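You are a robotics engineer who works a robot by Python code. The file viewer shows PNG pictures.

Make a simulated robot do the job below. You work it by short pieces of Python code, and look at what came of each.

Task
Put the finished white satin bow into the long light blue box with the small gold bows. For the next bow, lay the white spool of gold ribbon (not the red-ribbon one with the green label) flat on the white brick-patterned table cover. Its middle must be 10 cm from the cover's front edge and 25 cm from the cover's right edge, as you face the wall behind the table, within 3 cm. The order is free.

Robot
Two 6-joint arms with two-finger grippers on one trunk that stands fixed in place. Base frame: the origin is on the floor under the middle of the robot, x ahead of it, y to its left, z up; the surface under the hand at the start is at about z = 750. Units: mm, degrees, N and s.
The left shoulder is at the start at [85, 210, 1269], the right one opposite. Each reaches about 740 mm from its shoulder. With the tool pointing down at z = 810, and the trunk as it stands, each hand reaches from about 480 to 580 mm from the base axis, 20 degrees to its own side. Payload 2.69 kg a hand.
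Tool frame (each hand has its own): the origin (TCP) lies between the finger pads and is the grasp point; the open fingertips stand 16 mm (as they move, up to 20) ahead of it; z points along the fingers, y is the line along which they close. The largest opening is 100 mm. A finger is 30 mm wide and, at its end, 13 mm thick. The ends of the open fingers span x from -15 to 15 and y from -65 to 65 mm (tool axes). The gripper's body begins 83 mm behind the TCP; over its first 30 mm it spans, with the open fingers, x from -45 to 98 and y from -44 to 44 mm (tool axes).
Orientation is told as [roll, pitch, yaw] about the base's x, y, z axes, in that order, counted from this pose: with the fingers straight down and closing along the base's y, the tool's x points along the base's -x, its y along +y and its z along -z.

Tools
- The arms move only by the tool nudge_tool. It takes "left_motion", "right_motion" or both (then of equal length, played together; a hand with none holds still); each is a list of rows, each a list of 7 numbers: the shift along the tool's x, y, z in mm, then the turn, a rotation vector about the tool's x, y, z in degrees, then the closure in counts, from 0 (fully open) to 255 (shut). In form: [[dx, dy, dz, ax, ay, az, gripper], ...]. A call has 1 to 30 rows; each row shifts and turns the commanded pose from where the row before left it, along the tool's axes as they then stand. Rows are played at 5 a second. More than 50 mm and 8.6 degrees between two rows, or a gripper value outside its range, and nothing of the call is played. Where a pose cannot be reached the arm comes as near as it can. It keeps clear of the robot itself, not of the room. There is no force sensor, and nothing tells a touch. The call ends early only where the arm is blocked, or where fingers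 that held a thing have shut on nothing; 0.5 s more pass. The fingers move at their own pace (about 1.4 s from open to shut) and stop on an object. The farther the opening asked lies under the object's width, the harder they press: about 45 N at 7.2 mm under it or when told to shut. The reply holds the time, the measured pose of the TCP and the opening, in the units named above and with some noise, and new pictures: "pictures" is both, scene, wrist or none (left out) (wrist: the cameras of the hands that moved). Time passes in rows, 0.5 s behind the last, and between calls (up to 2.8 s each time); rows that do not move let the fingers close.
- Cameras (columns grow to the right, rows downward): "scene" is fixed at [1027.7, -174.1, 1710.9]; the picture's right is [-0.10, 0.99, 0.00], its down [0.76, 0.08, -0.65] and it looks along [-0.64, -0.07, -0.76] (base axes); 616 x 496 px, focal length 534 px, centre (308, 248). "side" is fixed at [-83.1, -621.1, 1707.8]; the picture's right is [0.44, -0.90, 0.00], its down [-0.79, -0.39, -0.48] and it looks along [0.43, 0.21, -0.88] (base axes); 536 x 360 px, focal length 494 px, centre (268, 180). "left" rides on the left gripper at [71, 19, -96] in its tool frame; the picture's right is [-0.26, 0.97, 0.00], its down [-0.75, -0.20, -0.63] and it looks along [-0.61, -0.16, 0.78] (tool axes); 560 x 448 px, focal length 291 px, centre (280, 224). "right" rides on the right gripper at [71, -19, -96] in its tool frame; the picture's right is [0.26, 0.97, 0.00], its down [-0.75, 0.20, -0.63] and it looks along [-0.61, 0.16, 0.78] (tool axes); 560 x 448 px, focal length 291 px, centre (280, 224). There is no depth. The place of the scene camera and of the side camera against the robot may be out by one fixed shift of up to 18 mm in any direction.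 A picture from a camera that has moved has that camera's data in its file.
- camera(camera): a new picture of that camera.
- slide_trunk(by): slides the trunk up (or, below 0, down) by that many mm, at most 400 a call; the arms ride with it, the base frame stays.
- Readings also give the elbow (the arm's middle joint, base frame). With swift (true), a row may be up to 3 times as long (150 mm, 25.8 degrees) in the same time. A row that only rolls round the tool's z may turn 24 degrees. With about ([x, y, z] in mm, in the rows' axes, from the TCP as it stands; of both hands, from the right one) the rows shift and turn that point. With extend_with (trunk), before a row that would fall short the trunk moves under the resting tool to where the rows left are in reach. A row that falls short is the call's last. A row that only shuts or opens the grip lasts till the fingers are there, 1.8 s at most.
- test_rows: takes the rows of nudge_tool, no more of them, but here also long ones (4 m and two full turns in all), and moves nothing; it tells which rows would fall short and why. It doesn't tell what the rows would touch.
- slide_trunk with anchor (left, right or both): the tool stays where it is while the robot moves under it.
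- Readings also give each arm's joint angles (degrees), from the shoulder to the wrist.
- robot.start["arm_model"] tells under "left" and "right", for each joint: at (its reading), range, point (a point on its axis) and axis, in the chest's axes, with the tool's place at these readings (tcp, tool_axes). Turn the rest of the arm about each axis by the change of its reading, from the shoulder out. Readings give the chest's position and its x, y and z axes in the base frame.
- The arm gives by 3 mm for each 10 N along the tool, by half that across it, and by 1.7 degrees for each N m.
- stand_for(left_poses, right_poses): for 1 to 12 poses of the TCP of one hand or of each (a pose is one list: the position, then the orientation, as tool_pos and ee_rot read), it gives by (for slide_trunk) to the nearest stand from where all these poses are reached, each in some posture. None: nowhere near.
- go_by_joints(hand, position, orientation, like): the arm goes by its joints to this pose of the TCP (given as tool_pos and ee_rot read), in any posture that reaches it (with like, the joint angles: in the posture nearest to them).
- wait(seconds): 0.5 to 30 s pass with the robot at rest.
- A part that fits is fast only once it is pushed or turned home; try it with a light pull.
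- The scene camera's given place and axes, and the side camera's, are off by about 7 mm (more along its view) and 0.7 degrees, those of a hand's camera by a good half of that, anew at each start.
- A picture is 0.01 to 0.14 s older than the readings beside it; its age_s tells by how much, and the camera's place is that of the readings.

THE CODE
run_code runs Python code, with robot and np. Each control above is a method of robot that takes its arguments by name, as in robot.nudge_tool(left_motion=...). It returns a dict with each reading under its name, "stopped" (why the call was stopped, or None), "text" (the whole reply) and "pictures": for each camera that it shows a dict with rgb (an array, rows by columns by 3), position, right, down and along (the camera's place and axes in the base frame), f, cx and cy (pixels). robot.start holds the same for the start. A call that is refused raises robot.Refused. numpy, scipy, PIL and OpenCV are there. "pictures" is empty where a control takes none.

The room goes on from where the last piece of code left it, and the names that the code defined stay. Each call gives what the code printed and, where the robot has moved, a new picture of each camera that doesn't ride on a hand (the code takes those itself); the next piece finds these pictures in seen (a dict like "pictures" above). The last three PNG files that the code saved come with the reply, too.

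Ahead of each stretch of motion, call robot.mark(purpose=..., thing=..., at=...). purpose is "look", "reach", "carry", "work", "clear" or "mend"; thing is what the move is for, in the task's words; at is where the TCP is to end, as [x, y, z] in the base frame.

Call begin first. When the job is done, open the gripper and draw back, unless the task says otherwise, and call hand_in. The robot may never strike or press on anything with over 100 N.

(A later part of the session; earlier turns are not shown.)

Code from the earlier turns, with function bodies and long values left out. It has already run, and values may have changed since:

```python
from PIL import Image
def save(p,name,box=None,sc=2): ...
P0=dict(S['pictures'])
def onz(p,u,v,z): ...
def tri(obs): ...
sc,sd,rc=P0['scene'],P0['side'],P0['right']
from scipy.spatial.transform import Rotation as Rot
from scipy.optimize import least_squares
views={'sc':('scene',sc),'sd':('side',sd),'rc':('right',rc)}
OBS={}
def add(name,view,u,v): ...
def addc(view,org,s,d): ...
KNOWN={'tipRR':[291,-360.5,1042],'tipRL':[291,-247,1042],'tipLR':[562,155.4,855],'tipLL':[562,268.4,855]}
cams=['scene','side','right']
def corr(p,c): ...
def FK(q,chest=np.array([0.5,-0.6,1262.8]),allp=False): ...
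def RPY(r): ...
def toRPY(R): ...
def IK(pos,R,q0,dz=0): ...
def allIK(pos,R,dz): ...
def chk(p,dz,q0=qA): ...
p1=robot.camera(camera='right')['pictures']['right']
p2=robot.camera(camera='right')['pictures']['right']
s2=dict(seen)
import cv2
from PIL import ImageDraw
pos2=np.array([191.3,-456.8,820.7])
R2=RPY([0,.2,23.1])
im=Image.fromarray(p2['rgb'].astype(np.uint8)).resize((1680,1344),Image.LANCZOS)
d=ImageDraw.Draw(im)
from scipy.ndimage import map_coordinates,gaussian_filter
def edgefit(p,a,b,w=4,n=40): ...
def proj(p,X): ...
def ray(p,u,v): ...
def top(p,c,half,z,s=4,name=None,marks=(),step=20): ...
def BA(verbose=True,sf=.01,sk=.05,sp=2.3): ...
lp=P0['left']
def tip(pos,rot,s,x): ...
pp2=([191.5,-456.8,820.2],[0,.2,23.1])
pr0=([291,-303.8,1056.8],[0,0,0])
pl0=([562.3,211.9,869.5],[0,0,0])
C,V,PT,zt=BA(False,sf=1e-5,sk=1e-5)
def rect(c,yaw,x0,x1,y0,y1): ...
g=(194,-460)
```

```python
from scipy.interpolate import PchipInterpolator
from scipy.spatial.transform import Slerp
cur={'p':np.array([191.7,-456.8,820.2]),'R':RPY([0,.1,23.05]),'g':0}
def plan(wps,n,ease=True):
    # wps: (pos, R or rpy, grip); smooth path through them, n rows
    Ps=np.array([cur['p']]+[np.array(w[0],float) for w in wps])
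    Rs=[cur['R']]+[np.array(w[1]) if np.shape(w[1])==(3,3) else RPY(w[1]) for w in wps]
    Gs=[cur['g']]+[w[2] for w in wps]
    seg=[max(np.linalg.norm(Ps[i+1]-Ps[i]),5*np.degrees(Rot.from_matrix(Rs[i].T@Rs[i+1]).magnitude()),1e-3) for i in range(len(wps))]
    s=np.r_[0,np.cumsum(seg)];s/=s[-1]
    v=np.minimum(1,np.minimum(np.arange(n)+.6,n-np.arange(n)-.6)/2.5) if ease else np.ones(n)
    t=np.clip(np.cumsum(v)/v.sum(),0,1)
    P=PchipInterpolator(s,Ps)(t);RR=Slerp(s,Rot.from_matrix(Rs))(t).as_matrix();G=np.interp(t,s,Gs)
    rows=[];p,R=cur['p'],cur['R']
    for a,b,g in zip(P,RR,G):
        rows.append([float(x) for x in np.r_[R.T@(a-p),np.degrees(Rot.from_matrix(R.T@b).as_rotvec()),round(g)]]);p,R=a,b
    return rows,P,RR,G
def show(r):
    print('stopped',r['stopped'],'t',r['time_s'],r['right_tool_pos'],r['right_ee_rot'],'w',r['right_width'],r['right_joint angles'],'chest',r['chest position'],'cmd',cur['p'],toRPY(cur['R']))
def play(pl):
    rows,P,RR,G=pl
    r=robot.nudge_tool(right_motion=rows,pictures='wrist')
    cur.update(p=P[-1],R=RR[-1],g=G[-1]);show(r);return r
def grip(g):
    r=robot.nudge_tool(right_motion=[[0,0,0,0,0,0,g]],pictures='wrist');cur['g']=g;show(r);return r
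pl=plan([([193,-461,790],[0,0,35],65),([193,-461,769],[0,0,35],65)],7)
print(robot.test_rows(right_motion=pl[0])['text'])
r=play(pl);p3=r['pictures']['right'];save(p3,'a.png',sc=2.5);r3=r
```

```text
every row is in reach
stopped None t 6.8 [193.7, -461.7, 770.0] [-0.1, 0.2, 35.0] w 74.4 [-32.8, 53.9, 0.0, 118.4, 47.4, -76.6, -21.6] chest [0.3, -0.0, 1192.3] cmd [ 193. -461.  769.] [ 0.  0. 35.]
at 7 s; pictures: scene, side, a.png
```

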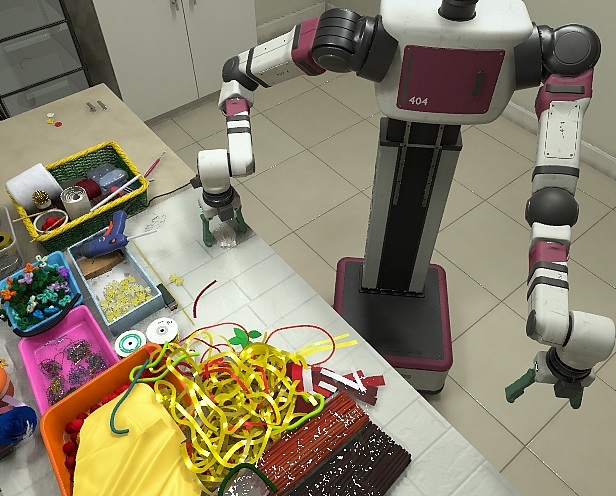

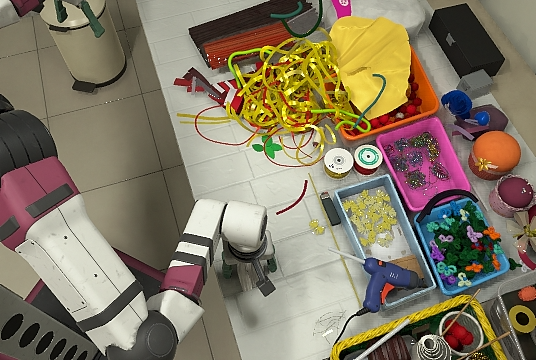

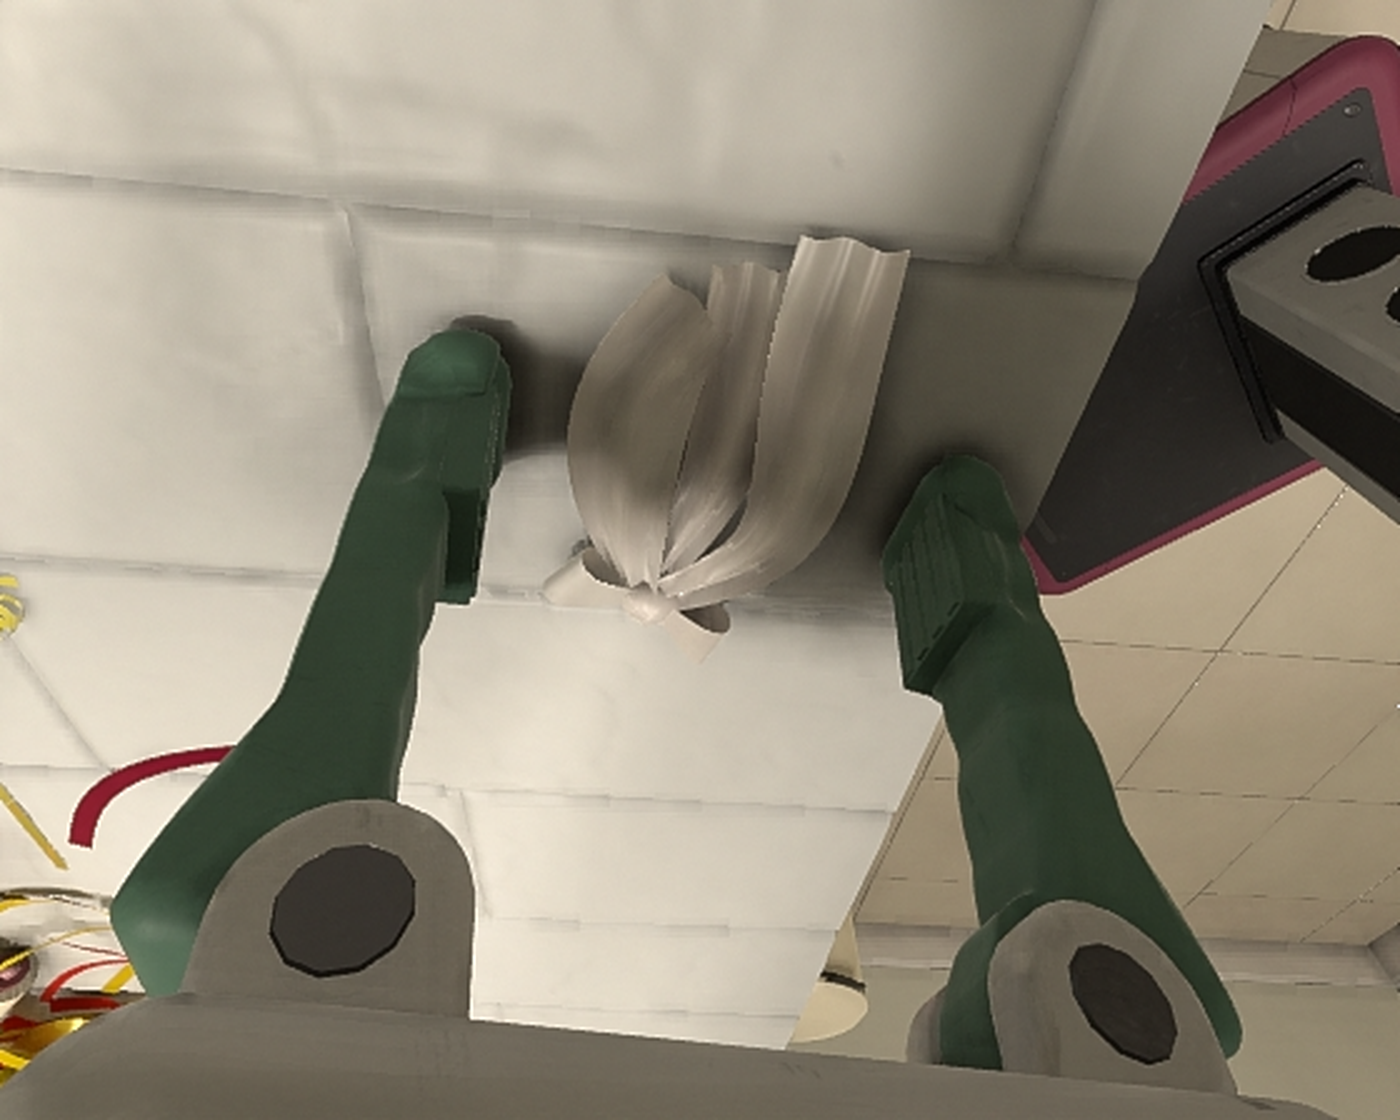

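```python
views['p3']=('right',p3)
addc('p3',(0,0),2.5,{'T_j1':(338,204),'T_j3':(457,790),'pipe2':(80,845),'T_strip':(65,868),'knot':(648,604),'tail1':(910,250),'tail2':(801,237),'tail3':(665,273),'loopL':(542,598),'loopR':(701,663),'loopR2':(730,627),'loopL2':(581,556),'T_dot':(838,160),'T_j4':(1013,258)})
addc('p2',(0,0),2.5,{'T_dot':(726,88),'T_j4':(876,135)});addc('p1',(0,0),2.5,{'T_j4':(829,86)});addc('sd',(200,220),7,{'T_dot':(359,526)})
C,V,PT,zt=BA(True,sf=1e-5,sk=1e-5)
```

```text
{'scene': array([-2.3,  7.5, -6.7,  0.5,  0.2,  0.3]), 'side': array([11.6, -2.2,  4.8,  0.1,  0.1, -0.1]), 'right': array([-0.7,  2.5, -1.1, -0. , -0.1, -0.2]), 'lens': array([-0.,  0., -0., -0.,  0.,  0.])} {'rc': array([-0.1, -0.1, -0.1,  0. , -0. , -0.1]), 'p1': array([ 0.3, -0.3, -0.7, -0. ,  0. ,  0. ]), 'p2': array([-0.1,  0.6,  0.3,  0. , -0. ,  0. ]), 'p3': array([-0.1, -0. ,  0.5, -0. , -0. ,  0. ])} zt 747.7 +- 1.4 cost 47.88882091559874
gold [ 486.9 -527.   782.9] {'sc': [0.4, 0.0], 'sd': [-0.2, 0.1], 'rc': [0.1, 0.1], 'p1': [-0.3, 0.1], 'p2': [-0.1, -0.2]}
red [ 523.8 -581.6  784.5] {'sc': [0.2, 0.1], 'sd': [0.1, 0.2], 'rc': [-0.1, -0.1], 'p1': [0.0, 0.1]}
bFL [ 406.3 -549.5  796.3] {'sc': [0.1, 0.2], 'sd': [-0.6, -0.8], 'rc': [-0.1, -0.1], 'p1': [-0.1, -0.2]}
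bBL [ 492.8 -635.9  794.8] {'sc': [-0.1, -0.2], 'sd': [0.0, 0.4], 'rc': [0.1, 0.3]}
bBR [ 305.3 -796.3  795.1] {'sc': [-0.1, 0.0], 'sd': [-0.1, 0.0]}
pipe1 [ 326.1 -454.7  748.5] {'sc': [-0.0, 0.1], 'rc': [0.1, 0.0], 'sd': [-0.9, 0.4], 'p1': [0.1, -0.1], 'p2': [-0.4, 0.1]}
pipe2 [ 428.6 -478.8  748.9] {'sc': [0.2, -0.0], 'sd': [-0.1, -0.1], 'p3': [-0.1, -0.1]}
sbow [ 335.6 -544.4  753.4] {'sc': [-0.0, -0.5], 'sd': [0.2, -0.5], 'rc': [-0.3, 0.4], 'p1': [0.4, -0.1], 'p2': [-0.0, -0.1]}
stick [ 268.6 -588.7  838.6] {'sc': [0.3, -0.0], 'sd': [0.2, 0.0]}
T_strip [ 447.8 -476.   748.4] {'sc': [0.1, 0.4], 'sd': [-0.2, 0.1], 'p3': [-0.0, -0.2]}
T_j1 [ 209.1 -530.   747.7] {'sc': [-0.7, -0.1], 'sd': [0.3, 0.4], 'p1': [-0.3, -1.0], 'p2': [-0.0, 0.5], 'p3': [0.3, 0.2]}
T_j2 [ 261.6 -476.6  747.7] {'sc': [0.2, -0.2], 'sd': [0.2, -0.4], 'p1': [-0.4, -0.1], 'p2': [0.3, -0.1]}
T_j3 [ 320.3 -421.   746.5] {'sc': [-0.9, -0.2], 'rc': [-0.1, -0.1], 'p1': [-0.6, -0.5], 'p2': [0.4, 0.3], 'p3': [0.1, 0.8]}
T_y1 [ 454.  -132.2  747.7] {'sd': [-0.0, 0.0], 'sc': [0.1, 0.1], 'rc': [-0.0, -0.4], 'p1': [0.1, 0.5], 'p2': [-0.2, -0.0]}
T_y2 [ 439.4 -149.8  747.9] {'sd': [0.1, -0.1], 'sc': [-0.4, 0.1], 'rc': [0.3, 0.1], 'p1': [0.5, 0.3], 'p2': [-0.2, -0.4]}
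leaf [ 454.6 -331.7  749. ] {'sd': [0.0, -0.8], 'sc': [-0.4, 0.2], 'rc': [-0.1, -0.6], 'p1': [0.4, 0.2], 'p2': [-0.1, -0.1]}
knot [ 224.4 -444.4  753.8] {'p1': [-0.2, 0.0], 'sd': [0.4, 0.5], 'sc': [1.5, -0.2], 'p2': [0.3, 0.1], 'p3': [-0.1, -0.1]}
tail1 [ 146.8 -470.4  750.7] {'p2': [-0.4, -0.0], 'p1': [0.5, -0.2], 'sd': [-0.1, 0.4], 'p3': [-0.1, 0.2]}
tail2 [ 158.  -483.4  753.3] {'p2': [-0.3, 0.3], 'p1': [0.1, 0.0], 'sd': [-0.6, -0.8], 'p3': [0.2, -0.4]}
tail3 [ 178.2 -491.2  748.3] {'p2': [-0.0, -0.3], 'p1': [0.2, 0.1], 'p3': [-0.1, 0.1]}
loopL [ 234.3 -463.1  760.9] {'p2': [0.1, 0.3], 'p1': [-0.3, 0.1], 'sd': [0.6, 0.7], 'p3': [0.2, -0.1]}
loopR [ 224.2 -427.1  758.2] {'p2': [-0.0, 0.2], 'p1': [-0.1, -0.2], 'sd': [0.2, -0.6], 'p3': [0.2, -0.1]}
loopR2 [ 214.7 -429.4  755.4] {'p2': [0.2, -0.1], 'p1': [0.4, -0.2], 'p3': [-0.5, 0.1]}
loopL2 [ 224.5 -463.2  755.8] {'p2': [-0.2, -0.1], 'p1': [0.1, 0.1], 'p3': [0.1, 0.0]}
k1 [ 222.4 -506.6  810.2] {'sc': [-0.0, 0.1]}
k2 [ 177.2 -399.8  810. ] {'sc': [-0.1, -0.2]}
k3 [ 206.  -513.3  810.3] {'sd': [0.2, 0.1]}
k4 [ 161.2 -407.5  810.3] {'sd': [-0.4, 0.2]}
k5 [ 300.1 -361.7 1046.7] {'sc': [-0.0, -0.1]}
k6 [ 300.  -245.6 1046.8] {'sc': [-0.1, -0.0]}
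k7 [ 282.1 -361.4 1047.1] {'sd': [0.1, 0.2]}
k8 [571.5 152.5 858.9] {'sc': [0.7, -0.2]}
k9 [571.2 269.9 859.6] {'sc': [-0.0, 0.0]}
k10 [ 204.9 -513.7  809.6] {'p2': [-0.1, 0.1]}
k11 [ 159.9 -407.6  809.6] {'p2': [0.0, 0.1]}
T_dot [ 148.4 -487.   747.8] {'p3': [0.0, -0.2], 'p2': [0.1, 0.3], 'sd': [0.1, 0.1]}
T_j4 [ 135.1 -458.2  748.1] {'p3': [-0.3, 0.0], 'p2': [0.5, -1.1], 'p1': [-0.1, 1.3]}
at 7 s; pictures: none, as the robot has not moved
```

```python
r=robot.nudge_tool(right_motion=[[0,0,2,0,0,0,95],[0,0,0,0,0,0,142]],pictures='wrist');cur['p']=cur['p']+[0,0,-2];cur['g']=142;show(r)
p4=r['pictures']['right'];save(p4,'a.png',sc=2.5)
bFL,bBL,bBR=PT['bFL'],PT['bBL'],PT['bBR'];bFR=bFL+bBR-bBL
ex=(bBL-bBR)[:2];ex/=np.linalg.norm(ex);print('box yaw',np.degrees(np.arctan2(ex[1],ex[0])),np.linalg.norm(bFL-bBL),bFR,onz(V['sd'],300+515/6,120+1118/6,795),onz(V['sd'],300+395/6,120+825/6,795))
c=(bFL+bBL)[:2]/2-ex*75;print(c)
top(V['sd'],(400,-640),170,795,3,'b.png',[rect(c,41,-15,15,26,39),rect(c,41,-15,15,-26,-39),rect(c,41,-45,45,-26,26)]);
top(V['sc'],(400,-640),170,795,3,'c.png',[rect(c,41,-15,15,26,39),rect(c,41,-15,15,-26,-39),rect(c,41,-45,45,-26,26)]);
```

```text
stopped None t 8.3 [193.3, -459.4, 769.8] [0.0, 0.1, 35.0] w 44.4 [-33.0, 54.1, 0.0, 118.5, 47.7, -76.4, -21.5] chest [-0.5, 0.9, 1192.3] cmd [ 193. -461.  767.] [ 0.  0. 35.]
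box yaw 40.546812913409816 122.28609926377497 [ 218.7 -709.9  796.6] [ 228.4 -725.1  795. ] [ 300.5 -658.5  795. ]
[ 392.6 -641.4]
at 8 s; pictures: scene, side, a.png, b.png, c.png
```

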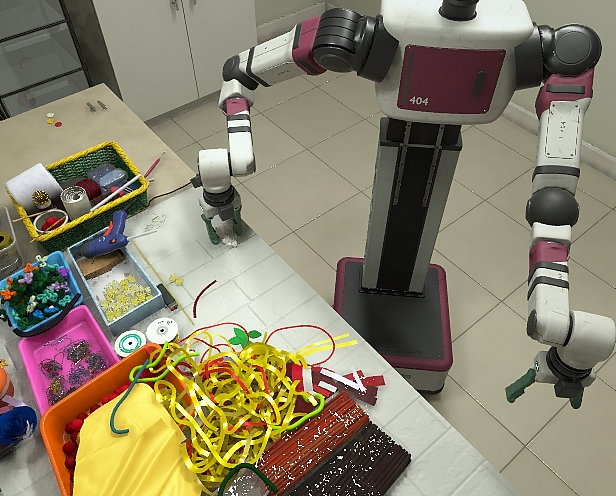

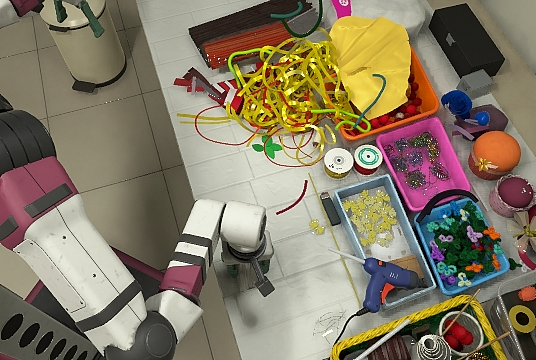

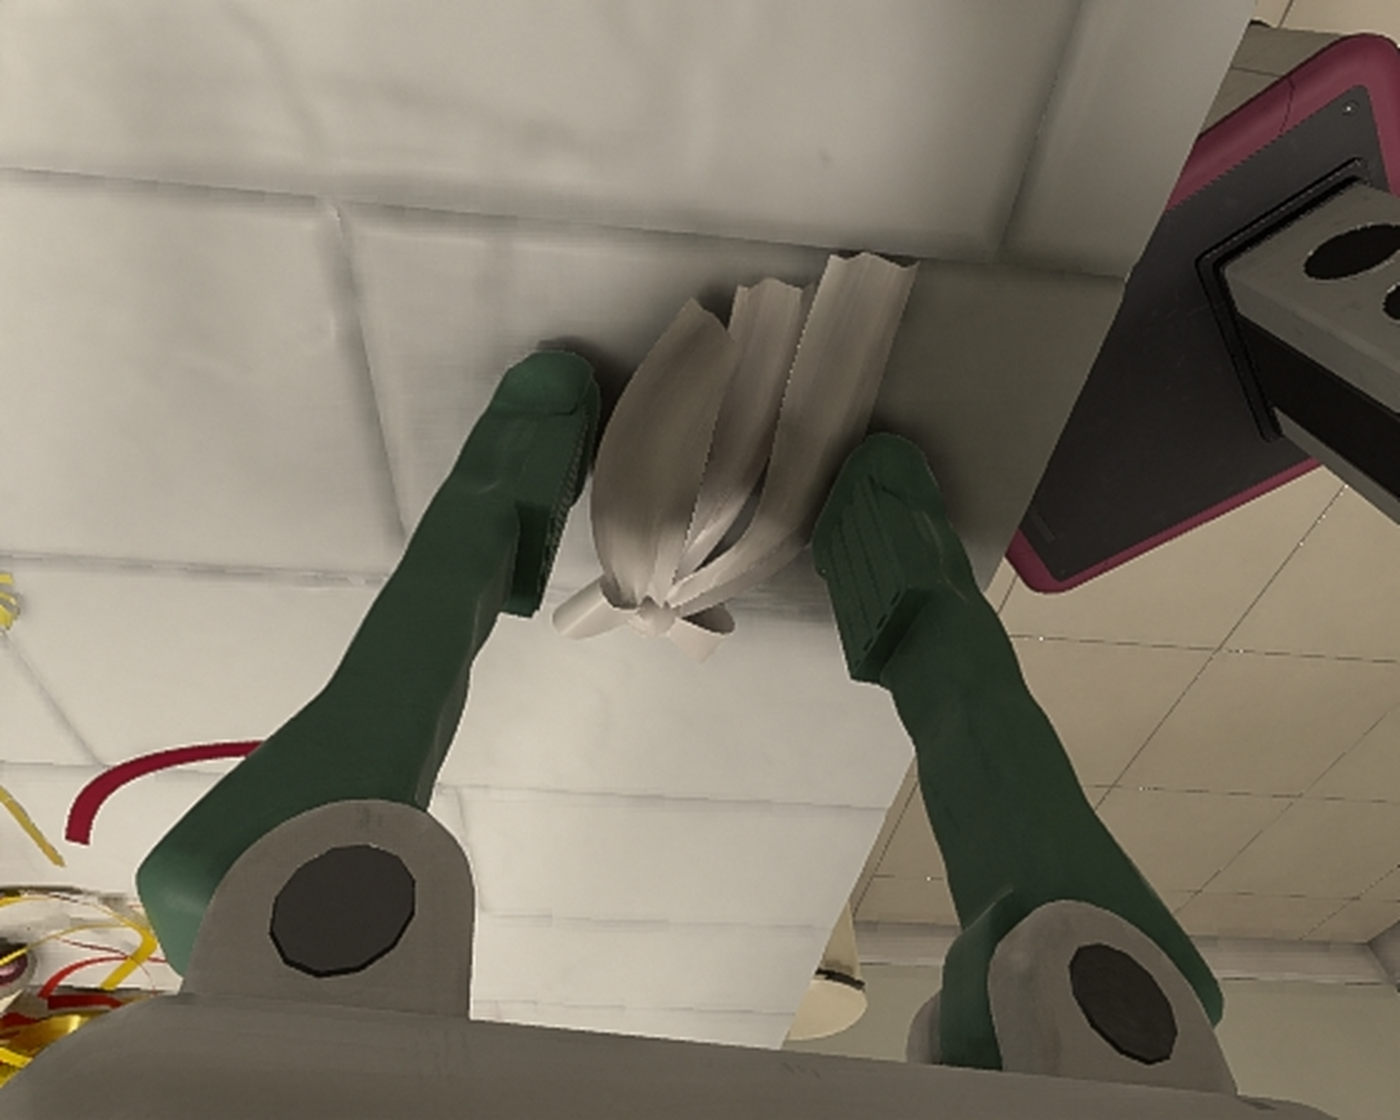

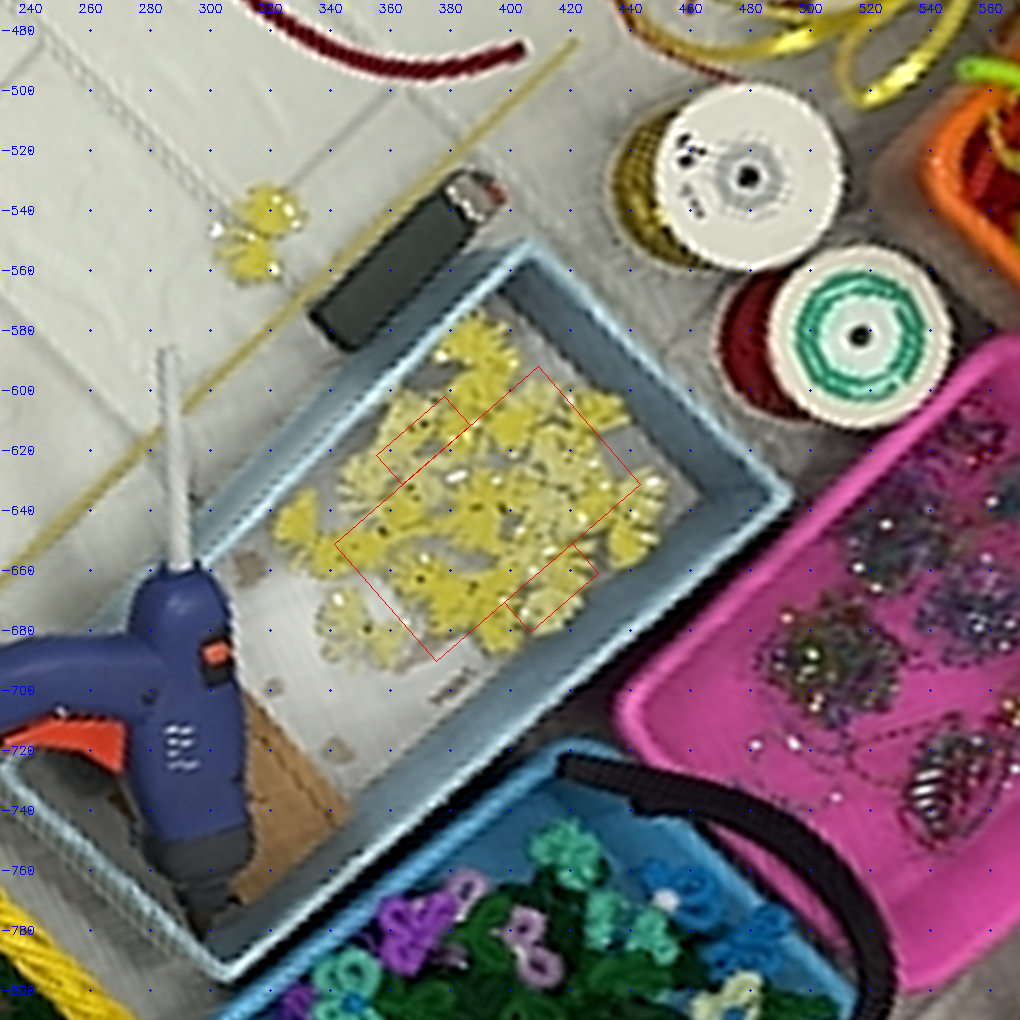

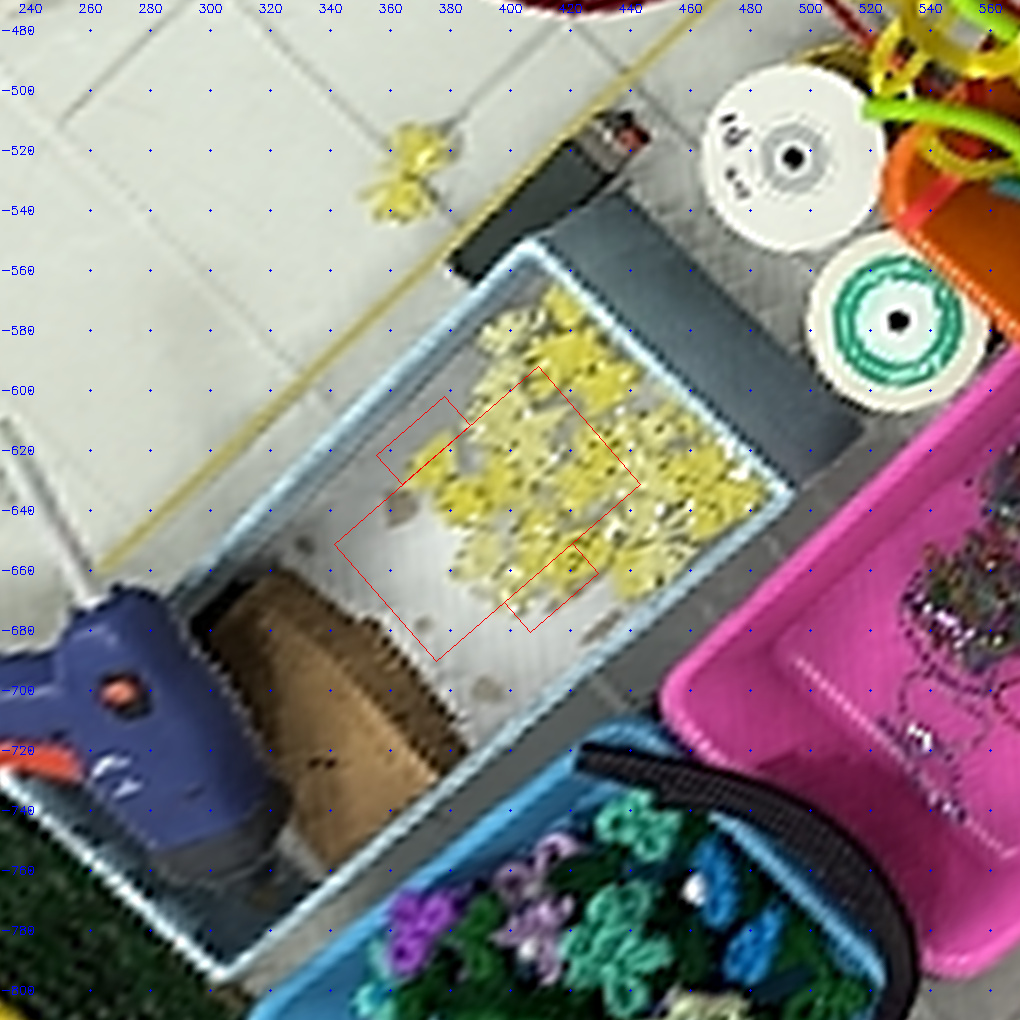

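```python
p4b=robot.camera(camera='right')['pictures']['right']
save(p4b,'a.png',(180,80,400,290),5);save(p3,'b.png',(180,80,400,290),5)
save(seen['scene'],'c.png',(195,205,265,265),14)
def bowpose(p,d):
    ks=list(d);X=np.array([PT[k] for k in ks]);c=np.array([193,-461,753.]);q=corr(p,C['right'])
    def f(x):
        Y=Rot.from_rotvec(x[3:],degrees=True).apply(X-c)+c+x[:3]
        return (proj(q,Y).T-np.array([d[k] for k in ks])/2.5).ravel()
    s=least_squares(f,np.zeros(6));return s.x,s.fun
print(bowpose(p4,{'knot':(652,617),'tail1':(919,262),'tail2':(830,256),'tail3':(693,297),'loopL':(555,632),'loopR':(703,662),'loopR2':(735,627)}))
print(r['text'])
```

```text
(array([ -1.7,   4.1,   0.5, -13.6,  -9.5,  -3.4]), array([ 0.1, -0.1,  0.2,  0.8,  1. ,  0.1, -1.9, -1. ,  1.6, -0.2,  1. ,
        0.8, -2. , -0.3]))
time_s: 8.3
left_tool_pos: [561.3, 212.7, 800.1]
left_ee_rot: [-0.1, 0.0, 0.1]
left_width: 100.1
left_joint angles: [50.7, 4.1, 0.0, 42.0, 8.7, -90.4, 10.4]
left_elbow: [317.4, 194.3, 1031.3]
right_tool_pos: [193.3, -459.4, 769.8]
right_ee_rot: [0.0, 0.1, 35.0]
right_width: 44.4
right_joint angles: [-33.0, 54.1, 0.0, 118.5, 47.7, -76.4, -21.5]
right_elbow: [-44.2, -436.0, 1049.2]
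right joints allow a turn about the tool's z of: [190.0, -150.0]
trunk travel left (down, up): [-750.0, 190.0]
chest position: [-0.5, 0.9, 1192.3]
chest axes: [[1.0, -0.0001, 0.0004], [0.0001, 1.0, -0.001], [-0.0004, 0.001, 1.0]]
at 8 s; pictures: a.png, b.png, c.png
```

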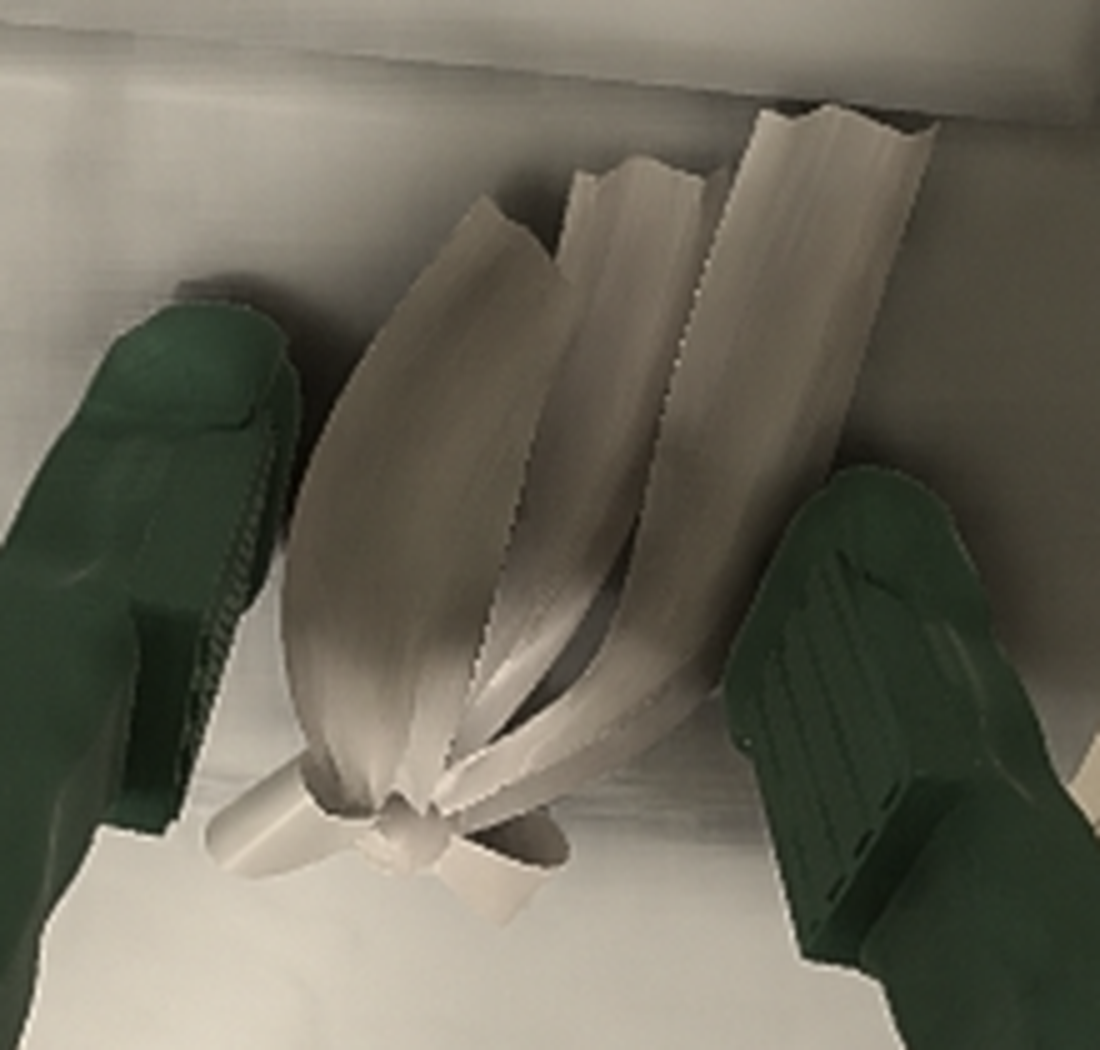

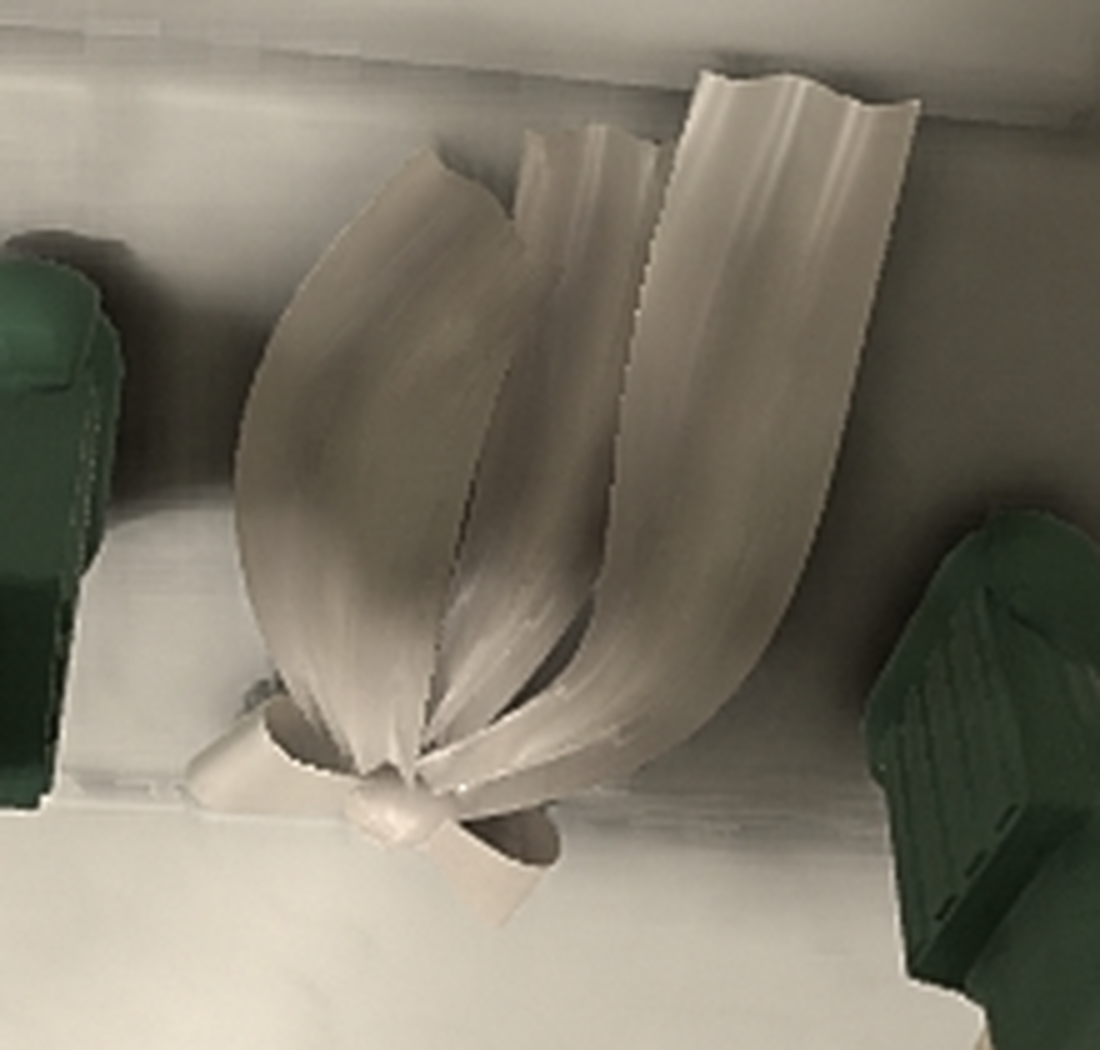

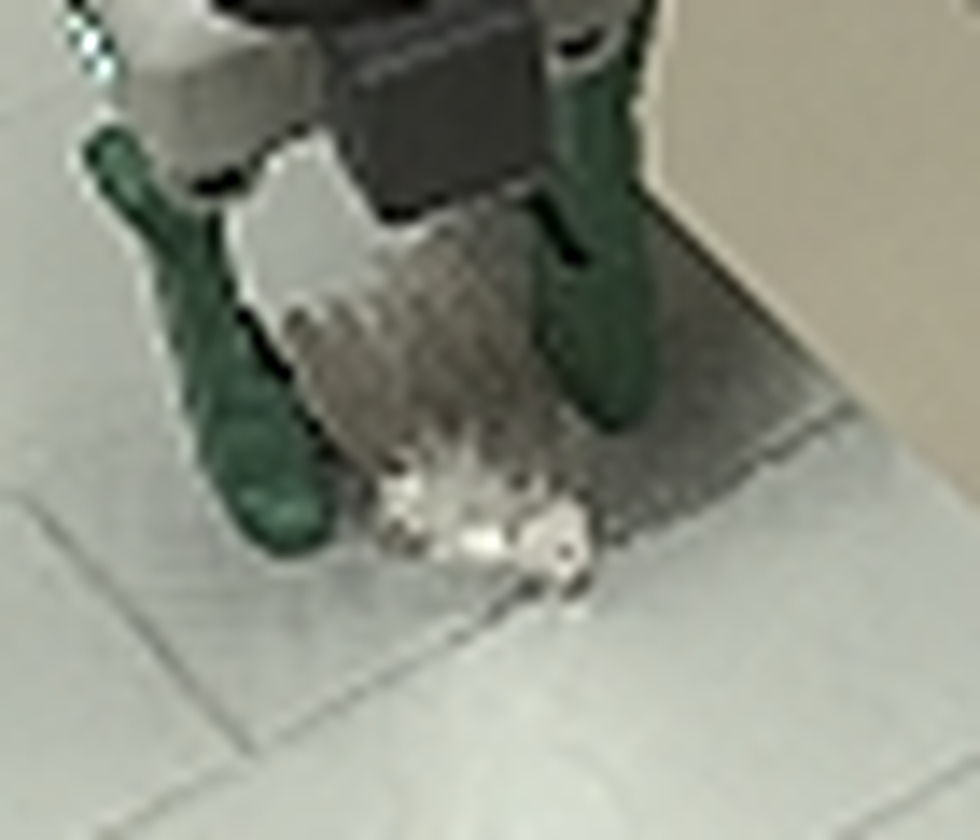

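```python
r=robot.nudge_tool(right_motion=[[0,0,-1,0,0,0,170],[0,0,0,0,0,0,195]],pictures='wrist');cur['p']=cur['p']+[0,0,1];cur['g']=195;show(r)
p5=r['pictures']['right'];save(p5,'a.png',(180,80,400,290),5)
save(robot.camera(camera='scene')['pictures']['scene'],'c.png',(195,205,265,265),14)
```

```text
stopped None t 9.8 [193.5, -458.9, 771.8] [0.3, 0.2, 34.9] w 26.0 [-33.0, 54.8, 0.0, 118.7, 48.5, -76.5, -21.2] chest [-1.3, 0.9, 1194.0] cmd [ 193. -461.  768.] [ 0.  0. 35.]
at 10 s; pictures: scene, side, a.png, c.png
```

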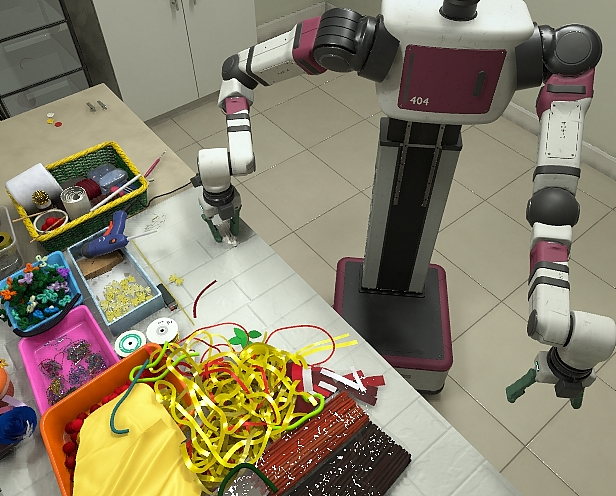

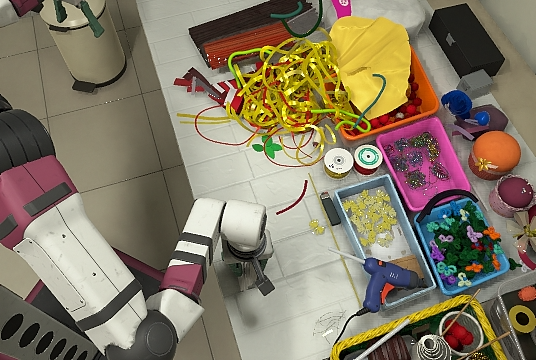

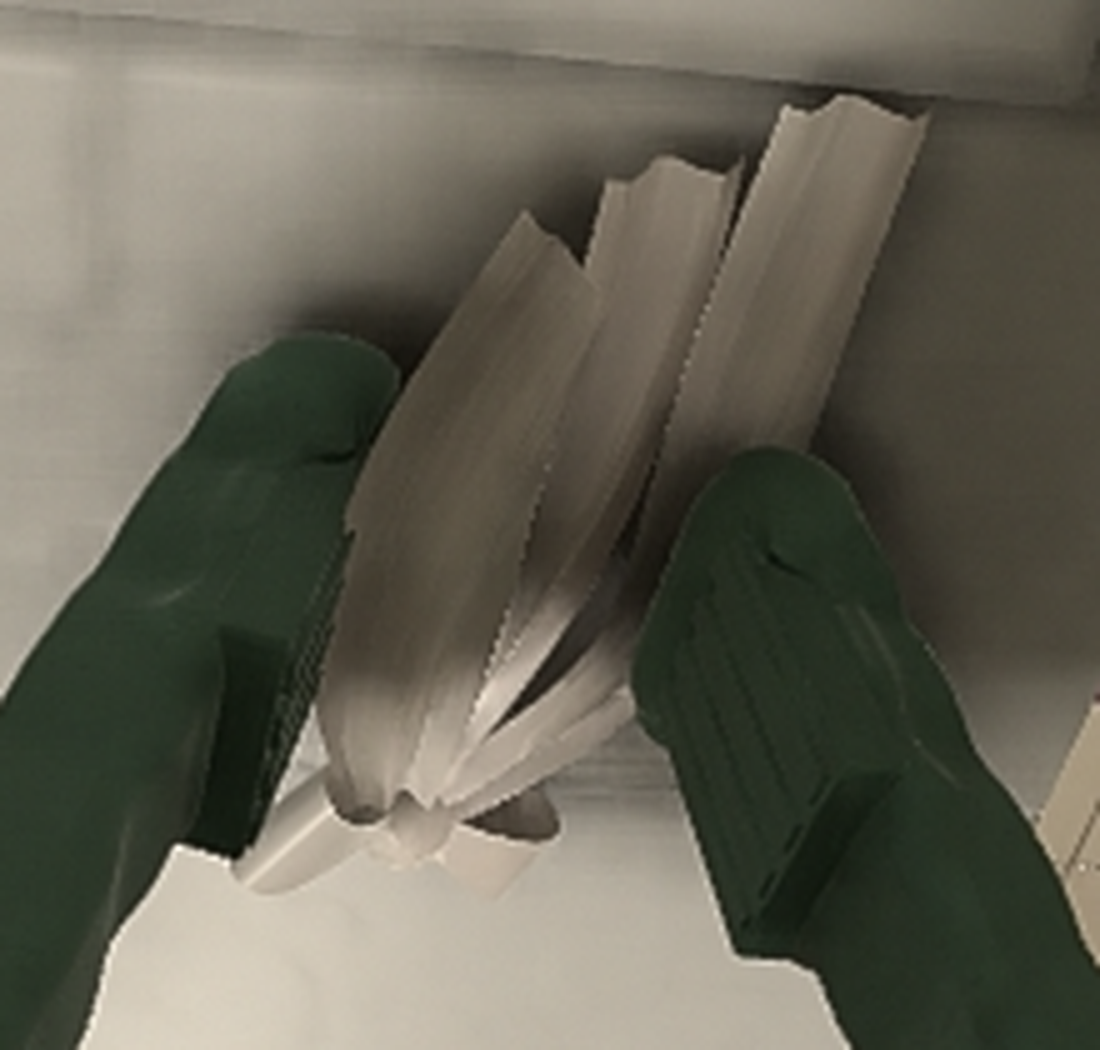

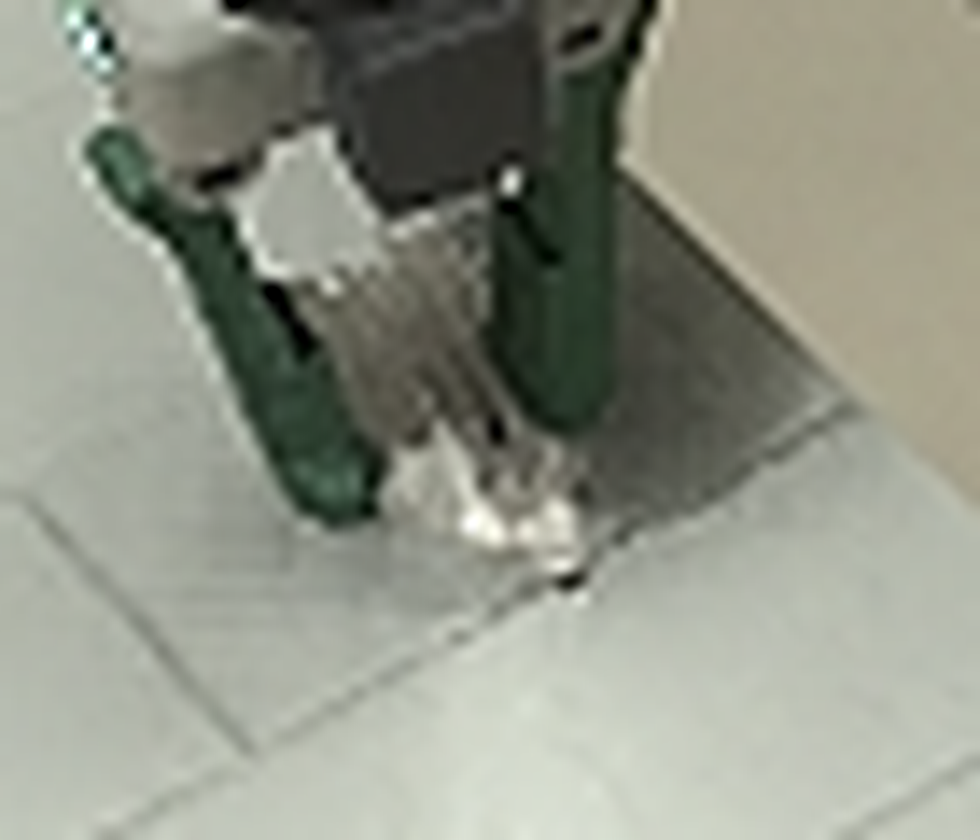

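```python
robot.mark(purpose='carry',thing='white satin bow',at=[392,-641,790])
pl=plan([([194,-462,790],[0,0,35],195),([205,-472,815],[-1,0,35],195)],5)
r=play(pl);p6=r['pictures']['right'];save(p6,'a.png',sc=2.5)
save(robot.camera(camera='scene')['pictures']['scene'],'c.png',(180,190,260,265),12)
```

```text
stopped stopped in row 3 (right hand): the held thing left the tool; the commanded pose is now the measured one t 10.6 [194.7, -462.7, 792.6] [0.0, 0.1, 35.1] w 23.7 [-35.8, 61.8, 0.0, 122.3, 51.9, -73.2, -16.6] chest [-0.1, 0.5, 1193.0] cmd [ 205. -472.  815.] [-1.  0. 35.]
at 11 s; pictures: scene, side, a.png, c.png
```

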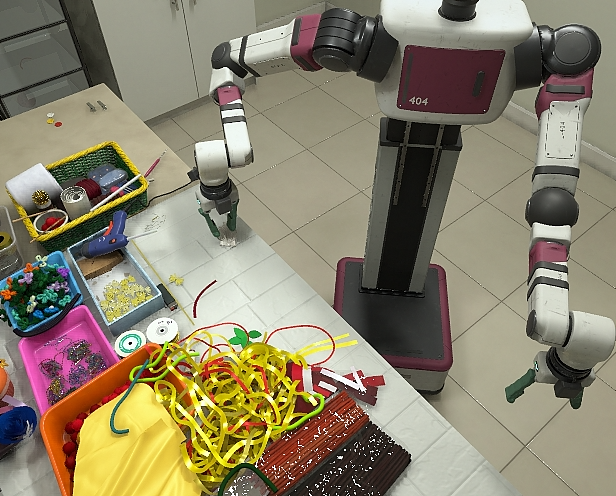

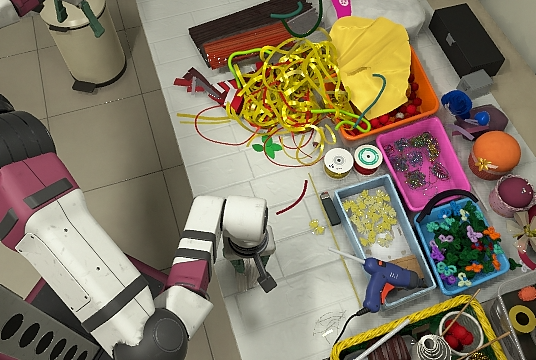

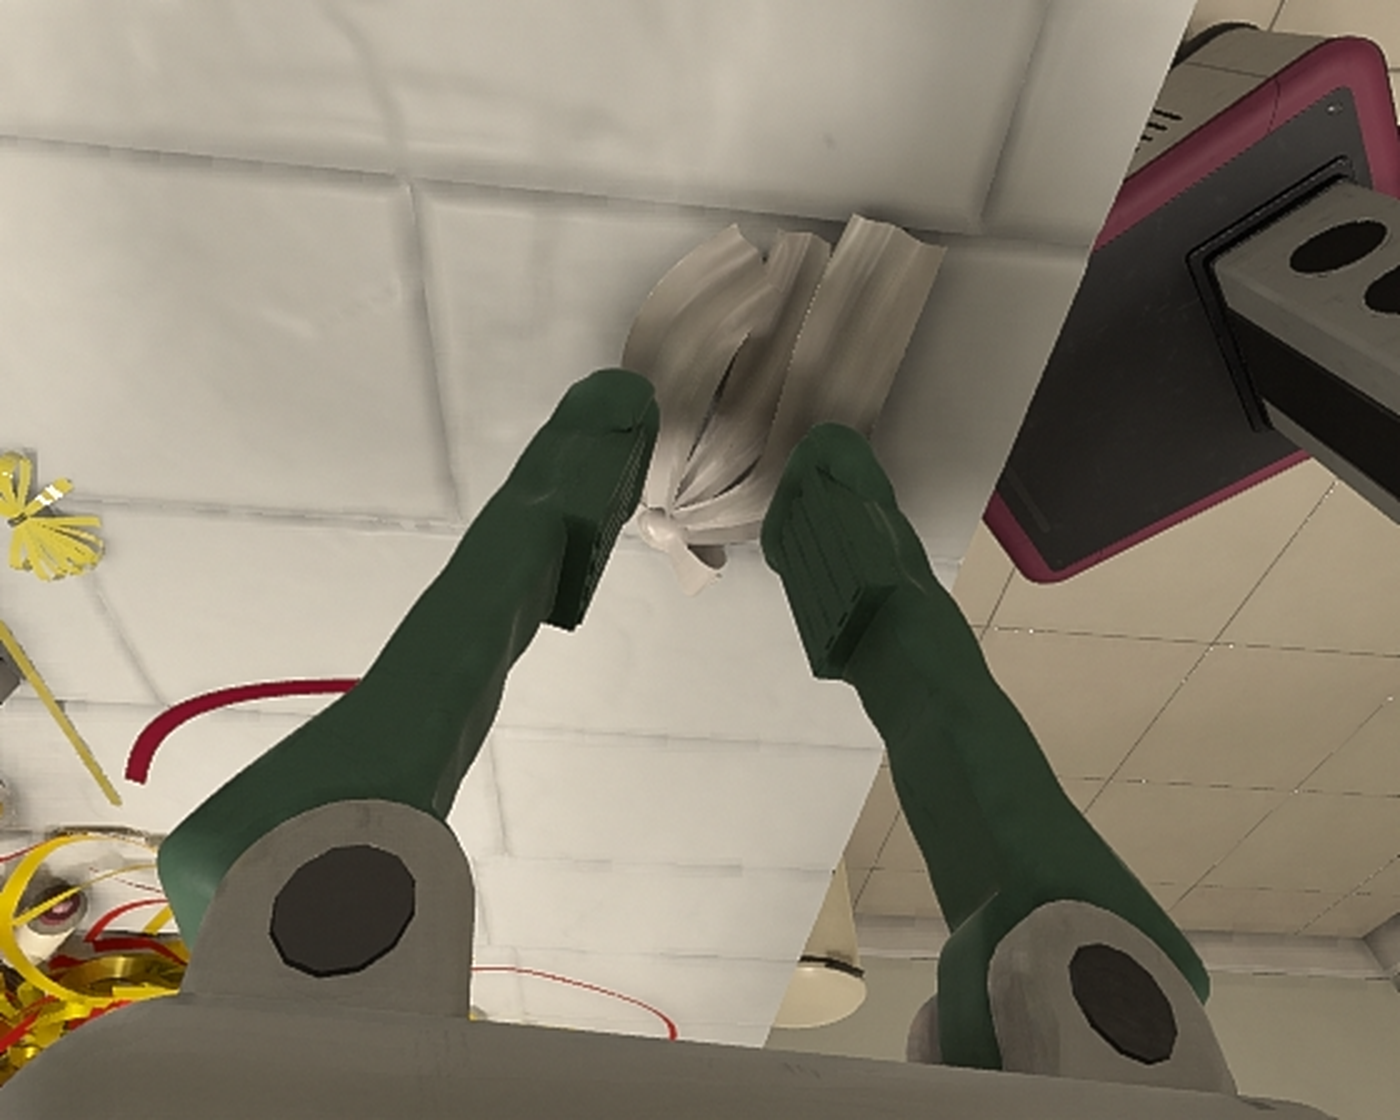

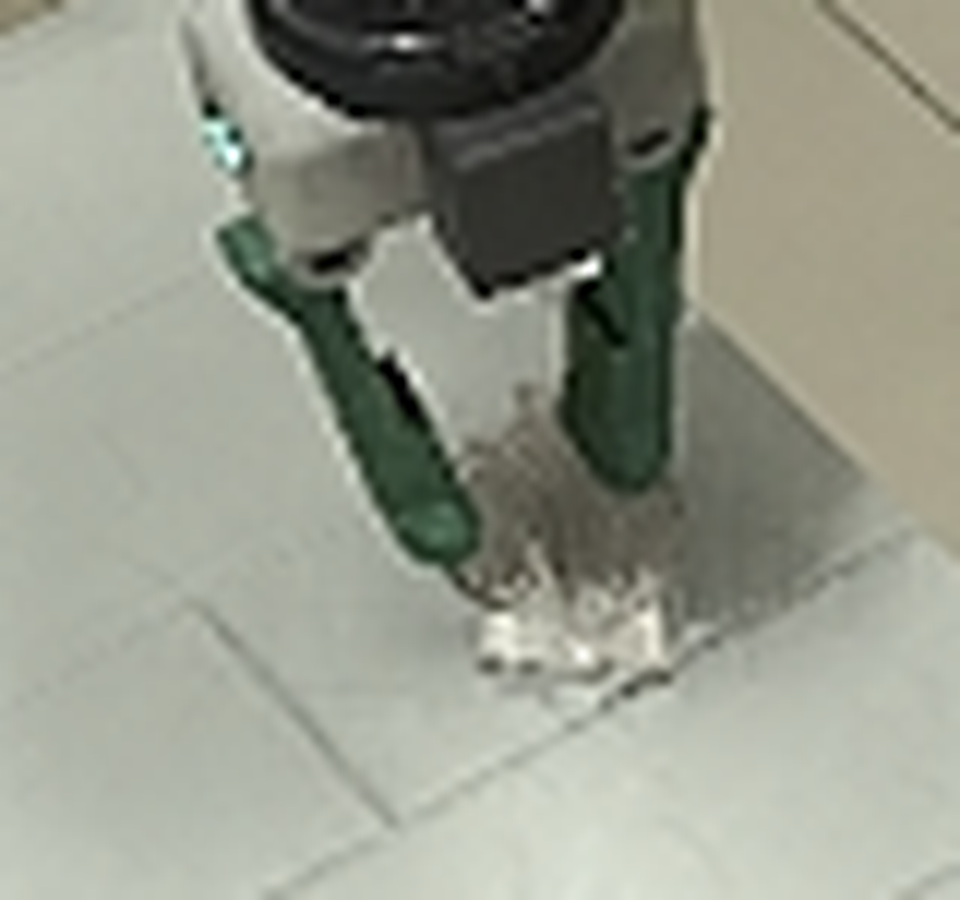

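```python
cur.update(p=np.array([194.7,-462.7,792.6]),R=RPY([0,.1,35.1]),g=195)
p6=robot.camera(camera='right')['pictures']['right'];save(p6,'a.png',(200,60,420,270),5)
top(corr(p6,C['right']),(190,-460),80,753,6,'b.png')
c5=lambda d:{k:((180+u/5)*2.5,(80+v/5)*2.5) for k,(u,v) in d.items()}
f3=c5({'tail1':(919,101),'tail2':(703,72),'tail3':(428,148),'knot':(400,808),'loopR':(503,925),'loopR2':(558,858)})
f4=c5({'tail1':(938,123),'tail2':(760,110),'tail3':(486,196),'knot':(405,833),'loopR':(507,922),'loopR2':(568,860)})
f5=c5({'tail1':(932,104),'tail2':(783,105),'tail3':(528,209),'knot':(415,833),'loopR':(497,900),'loopR2':(558,832)})
for p,f in ((p3,f3),(p4b,f4),(p5,f5)): print(bowpose(p,f))
save(robot.camera(camera='side')['pictures']['side'],'c.png',(215,235,285,300),14)
```

```text
(array([-0.3, -0.1,  0.4,  0.4,  0.4,  0.2]), array([ 0.1,  0. , -0.3,  0.1,  0.2, -0.1, -0.6,  0. ,  0.3,  0.3,  0.3,
       -0.4]))
(array([ -1.7,   4.4,   0. , -14. , -10.4,  -3.5]), array([-0.3,  0.8,  1.1,  0.5, -1.3, -1.2,  0.5,  0.3,  1.3,  1.2, -1.2,
       -1.7]))
(array([ -3.8,   4.4,   4.5, -26.9, -17.8,  -5.4]), array([-1.4,  0.6,  2.8,  1.1, -2. , -1.3, -0.5,  0.3,  2.6,  0.8, -1.4,
       -1.6]))
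at 11 s; pictures: a.png, b.png, c.png
```

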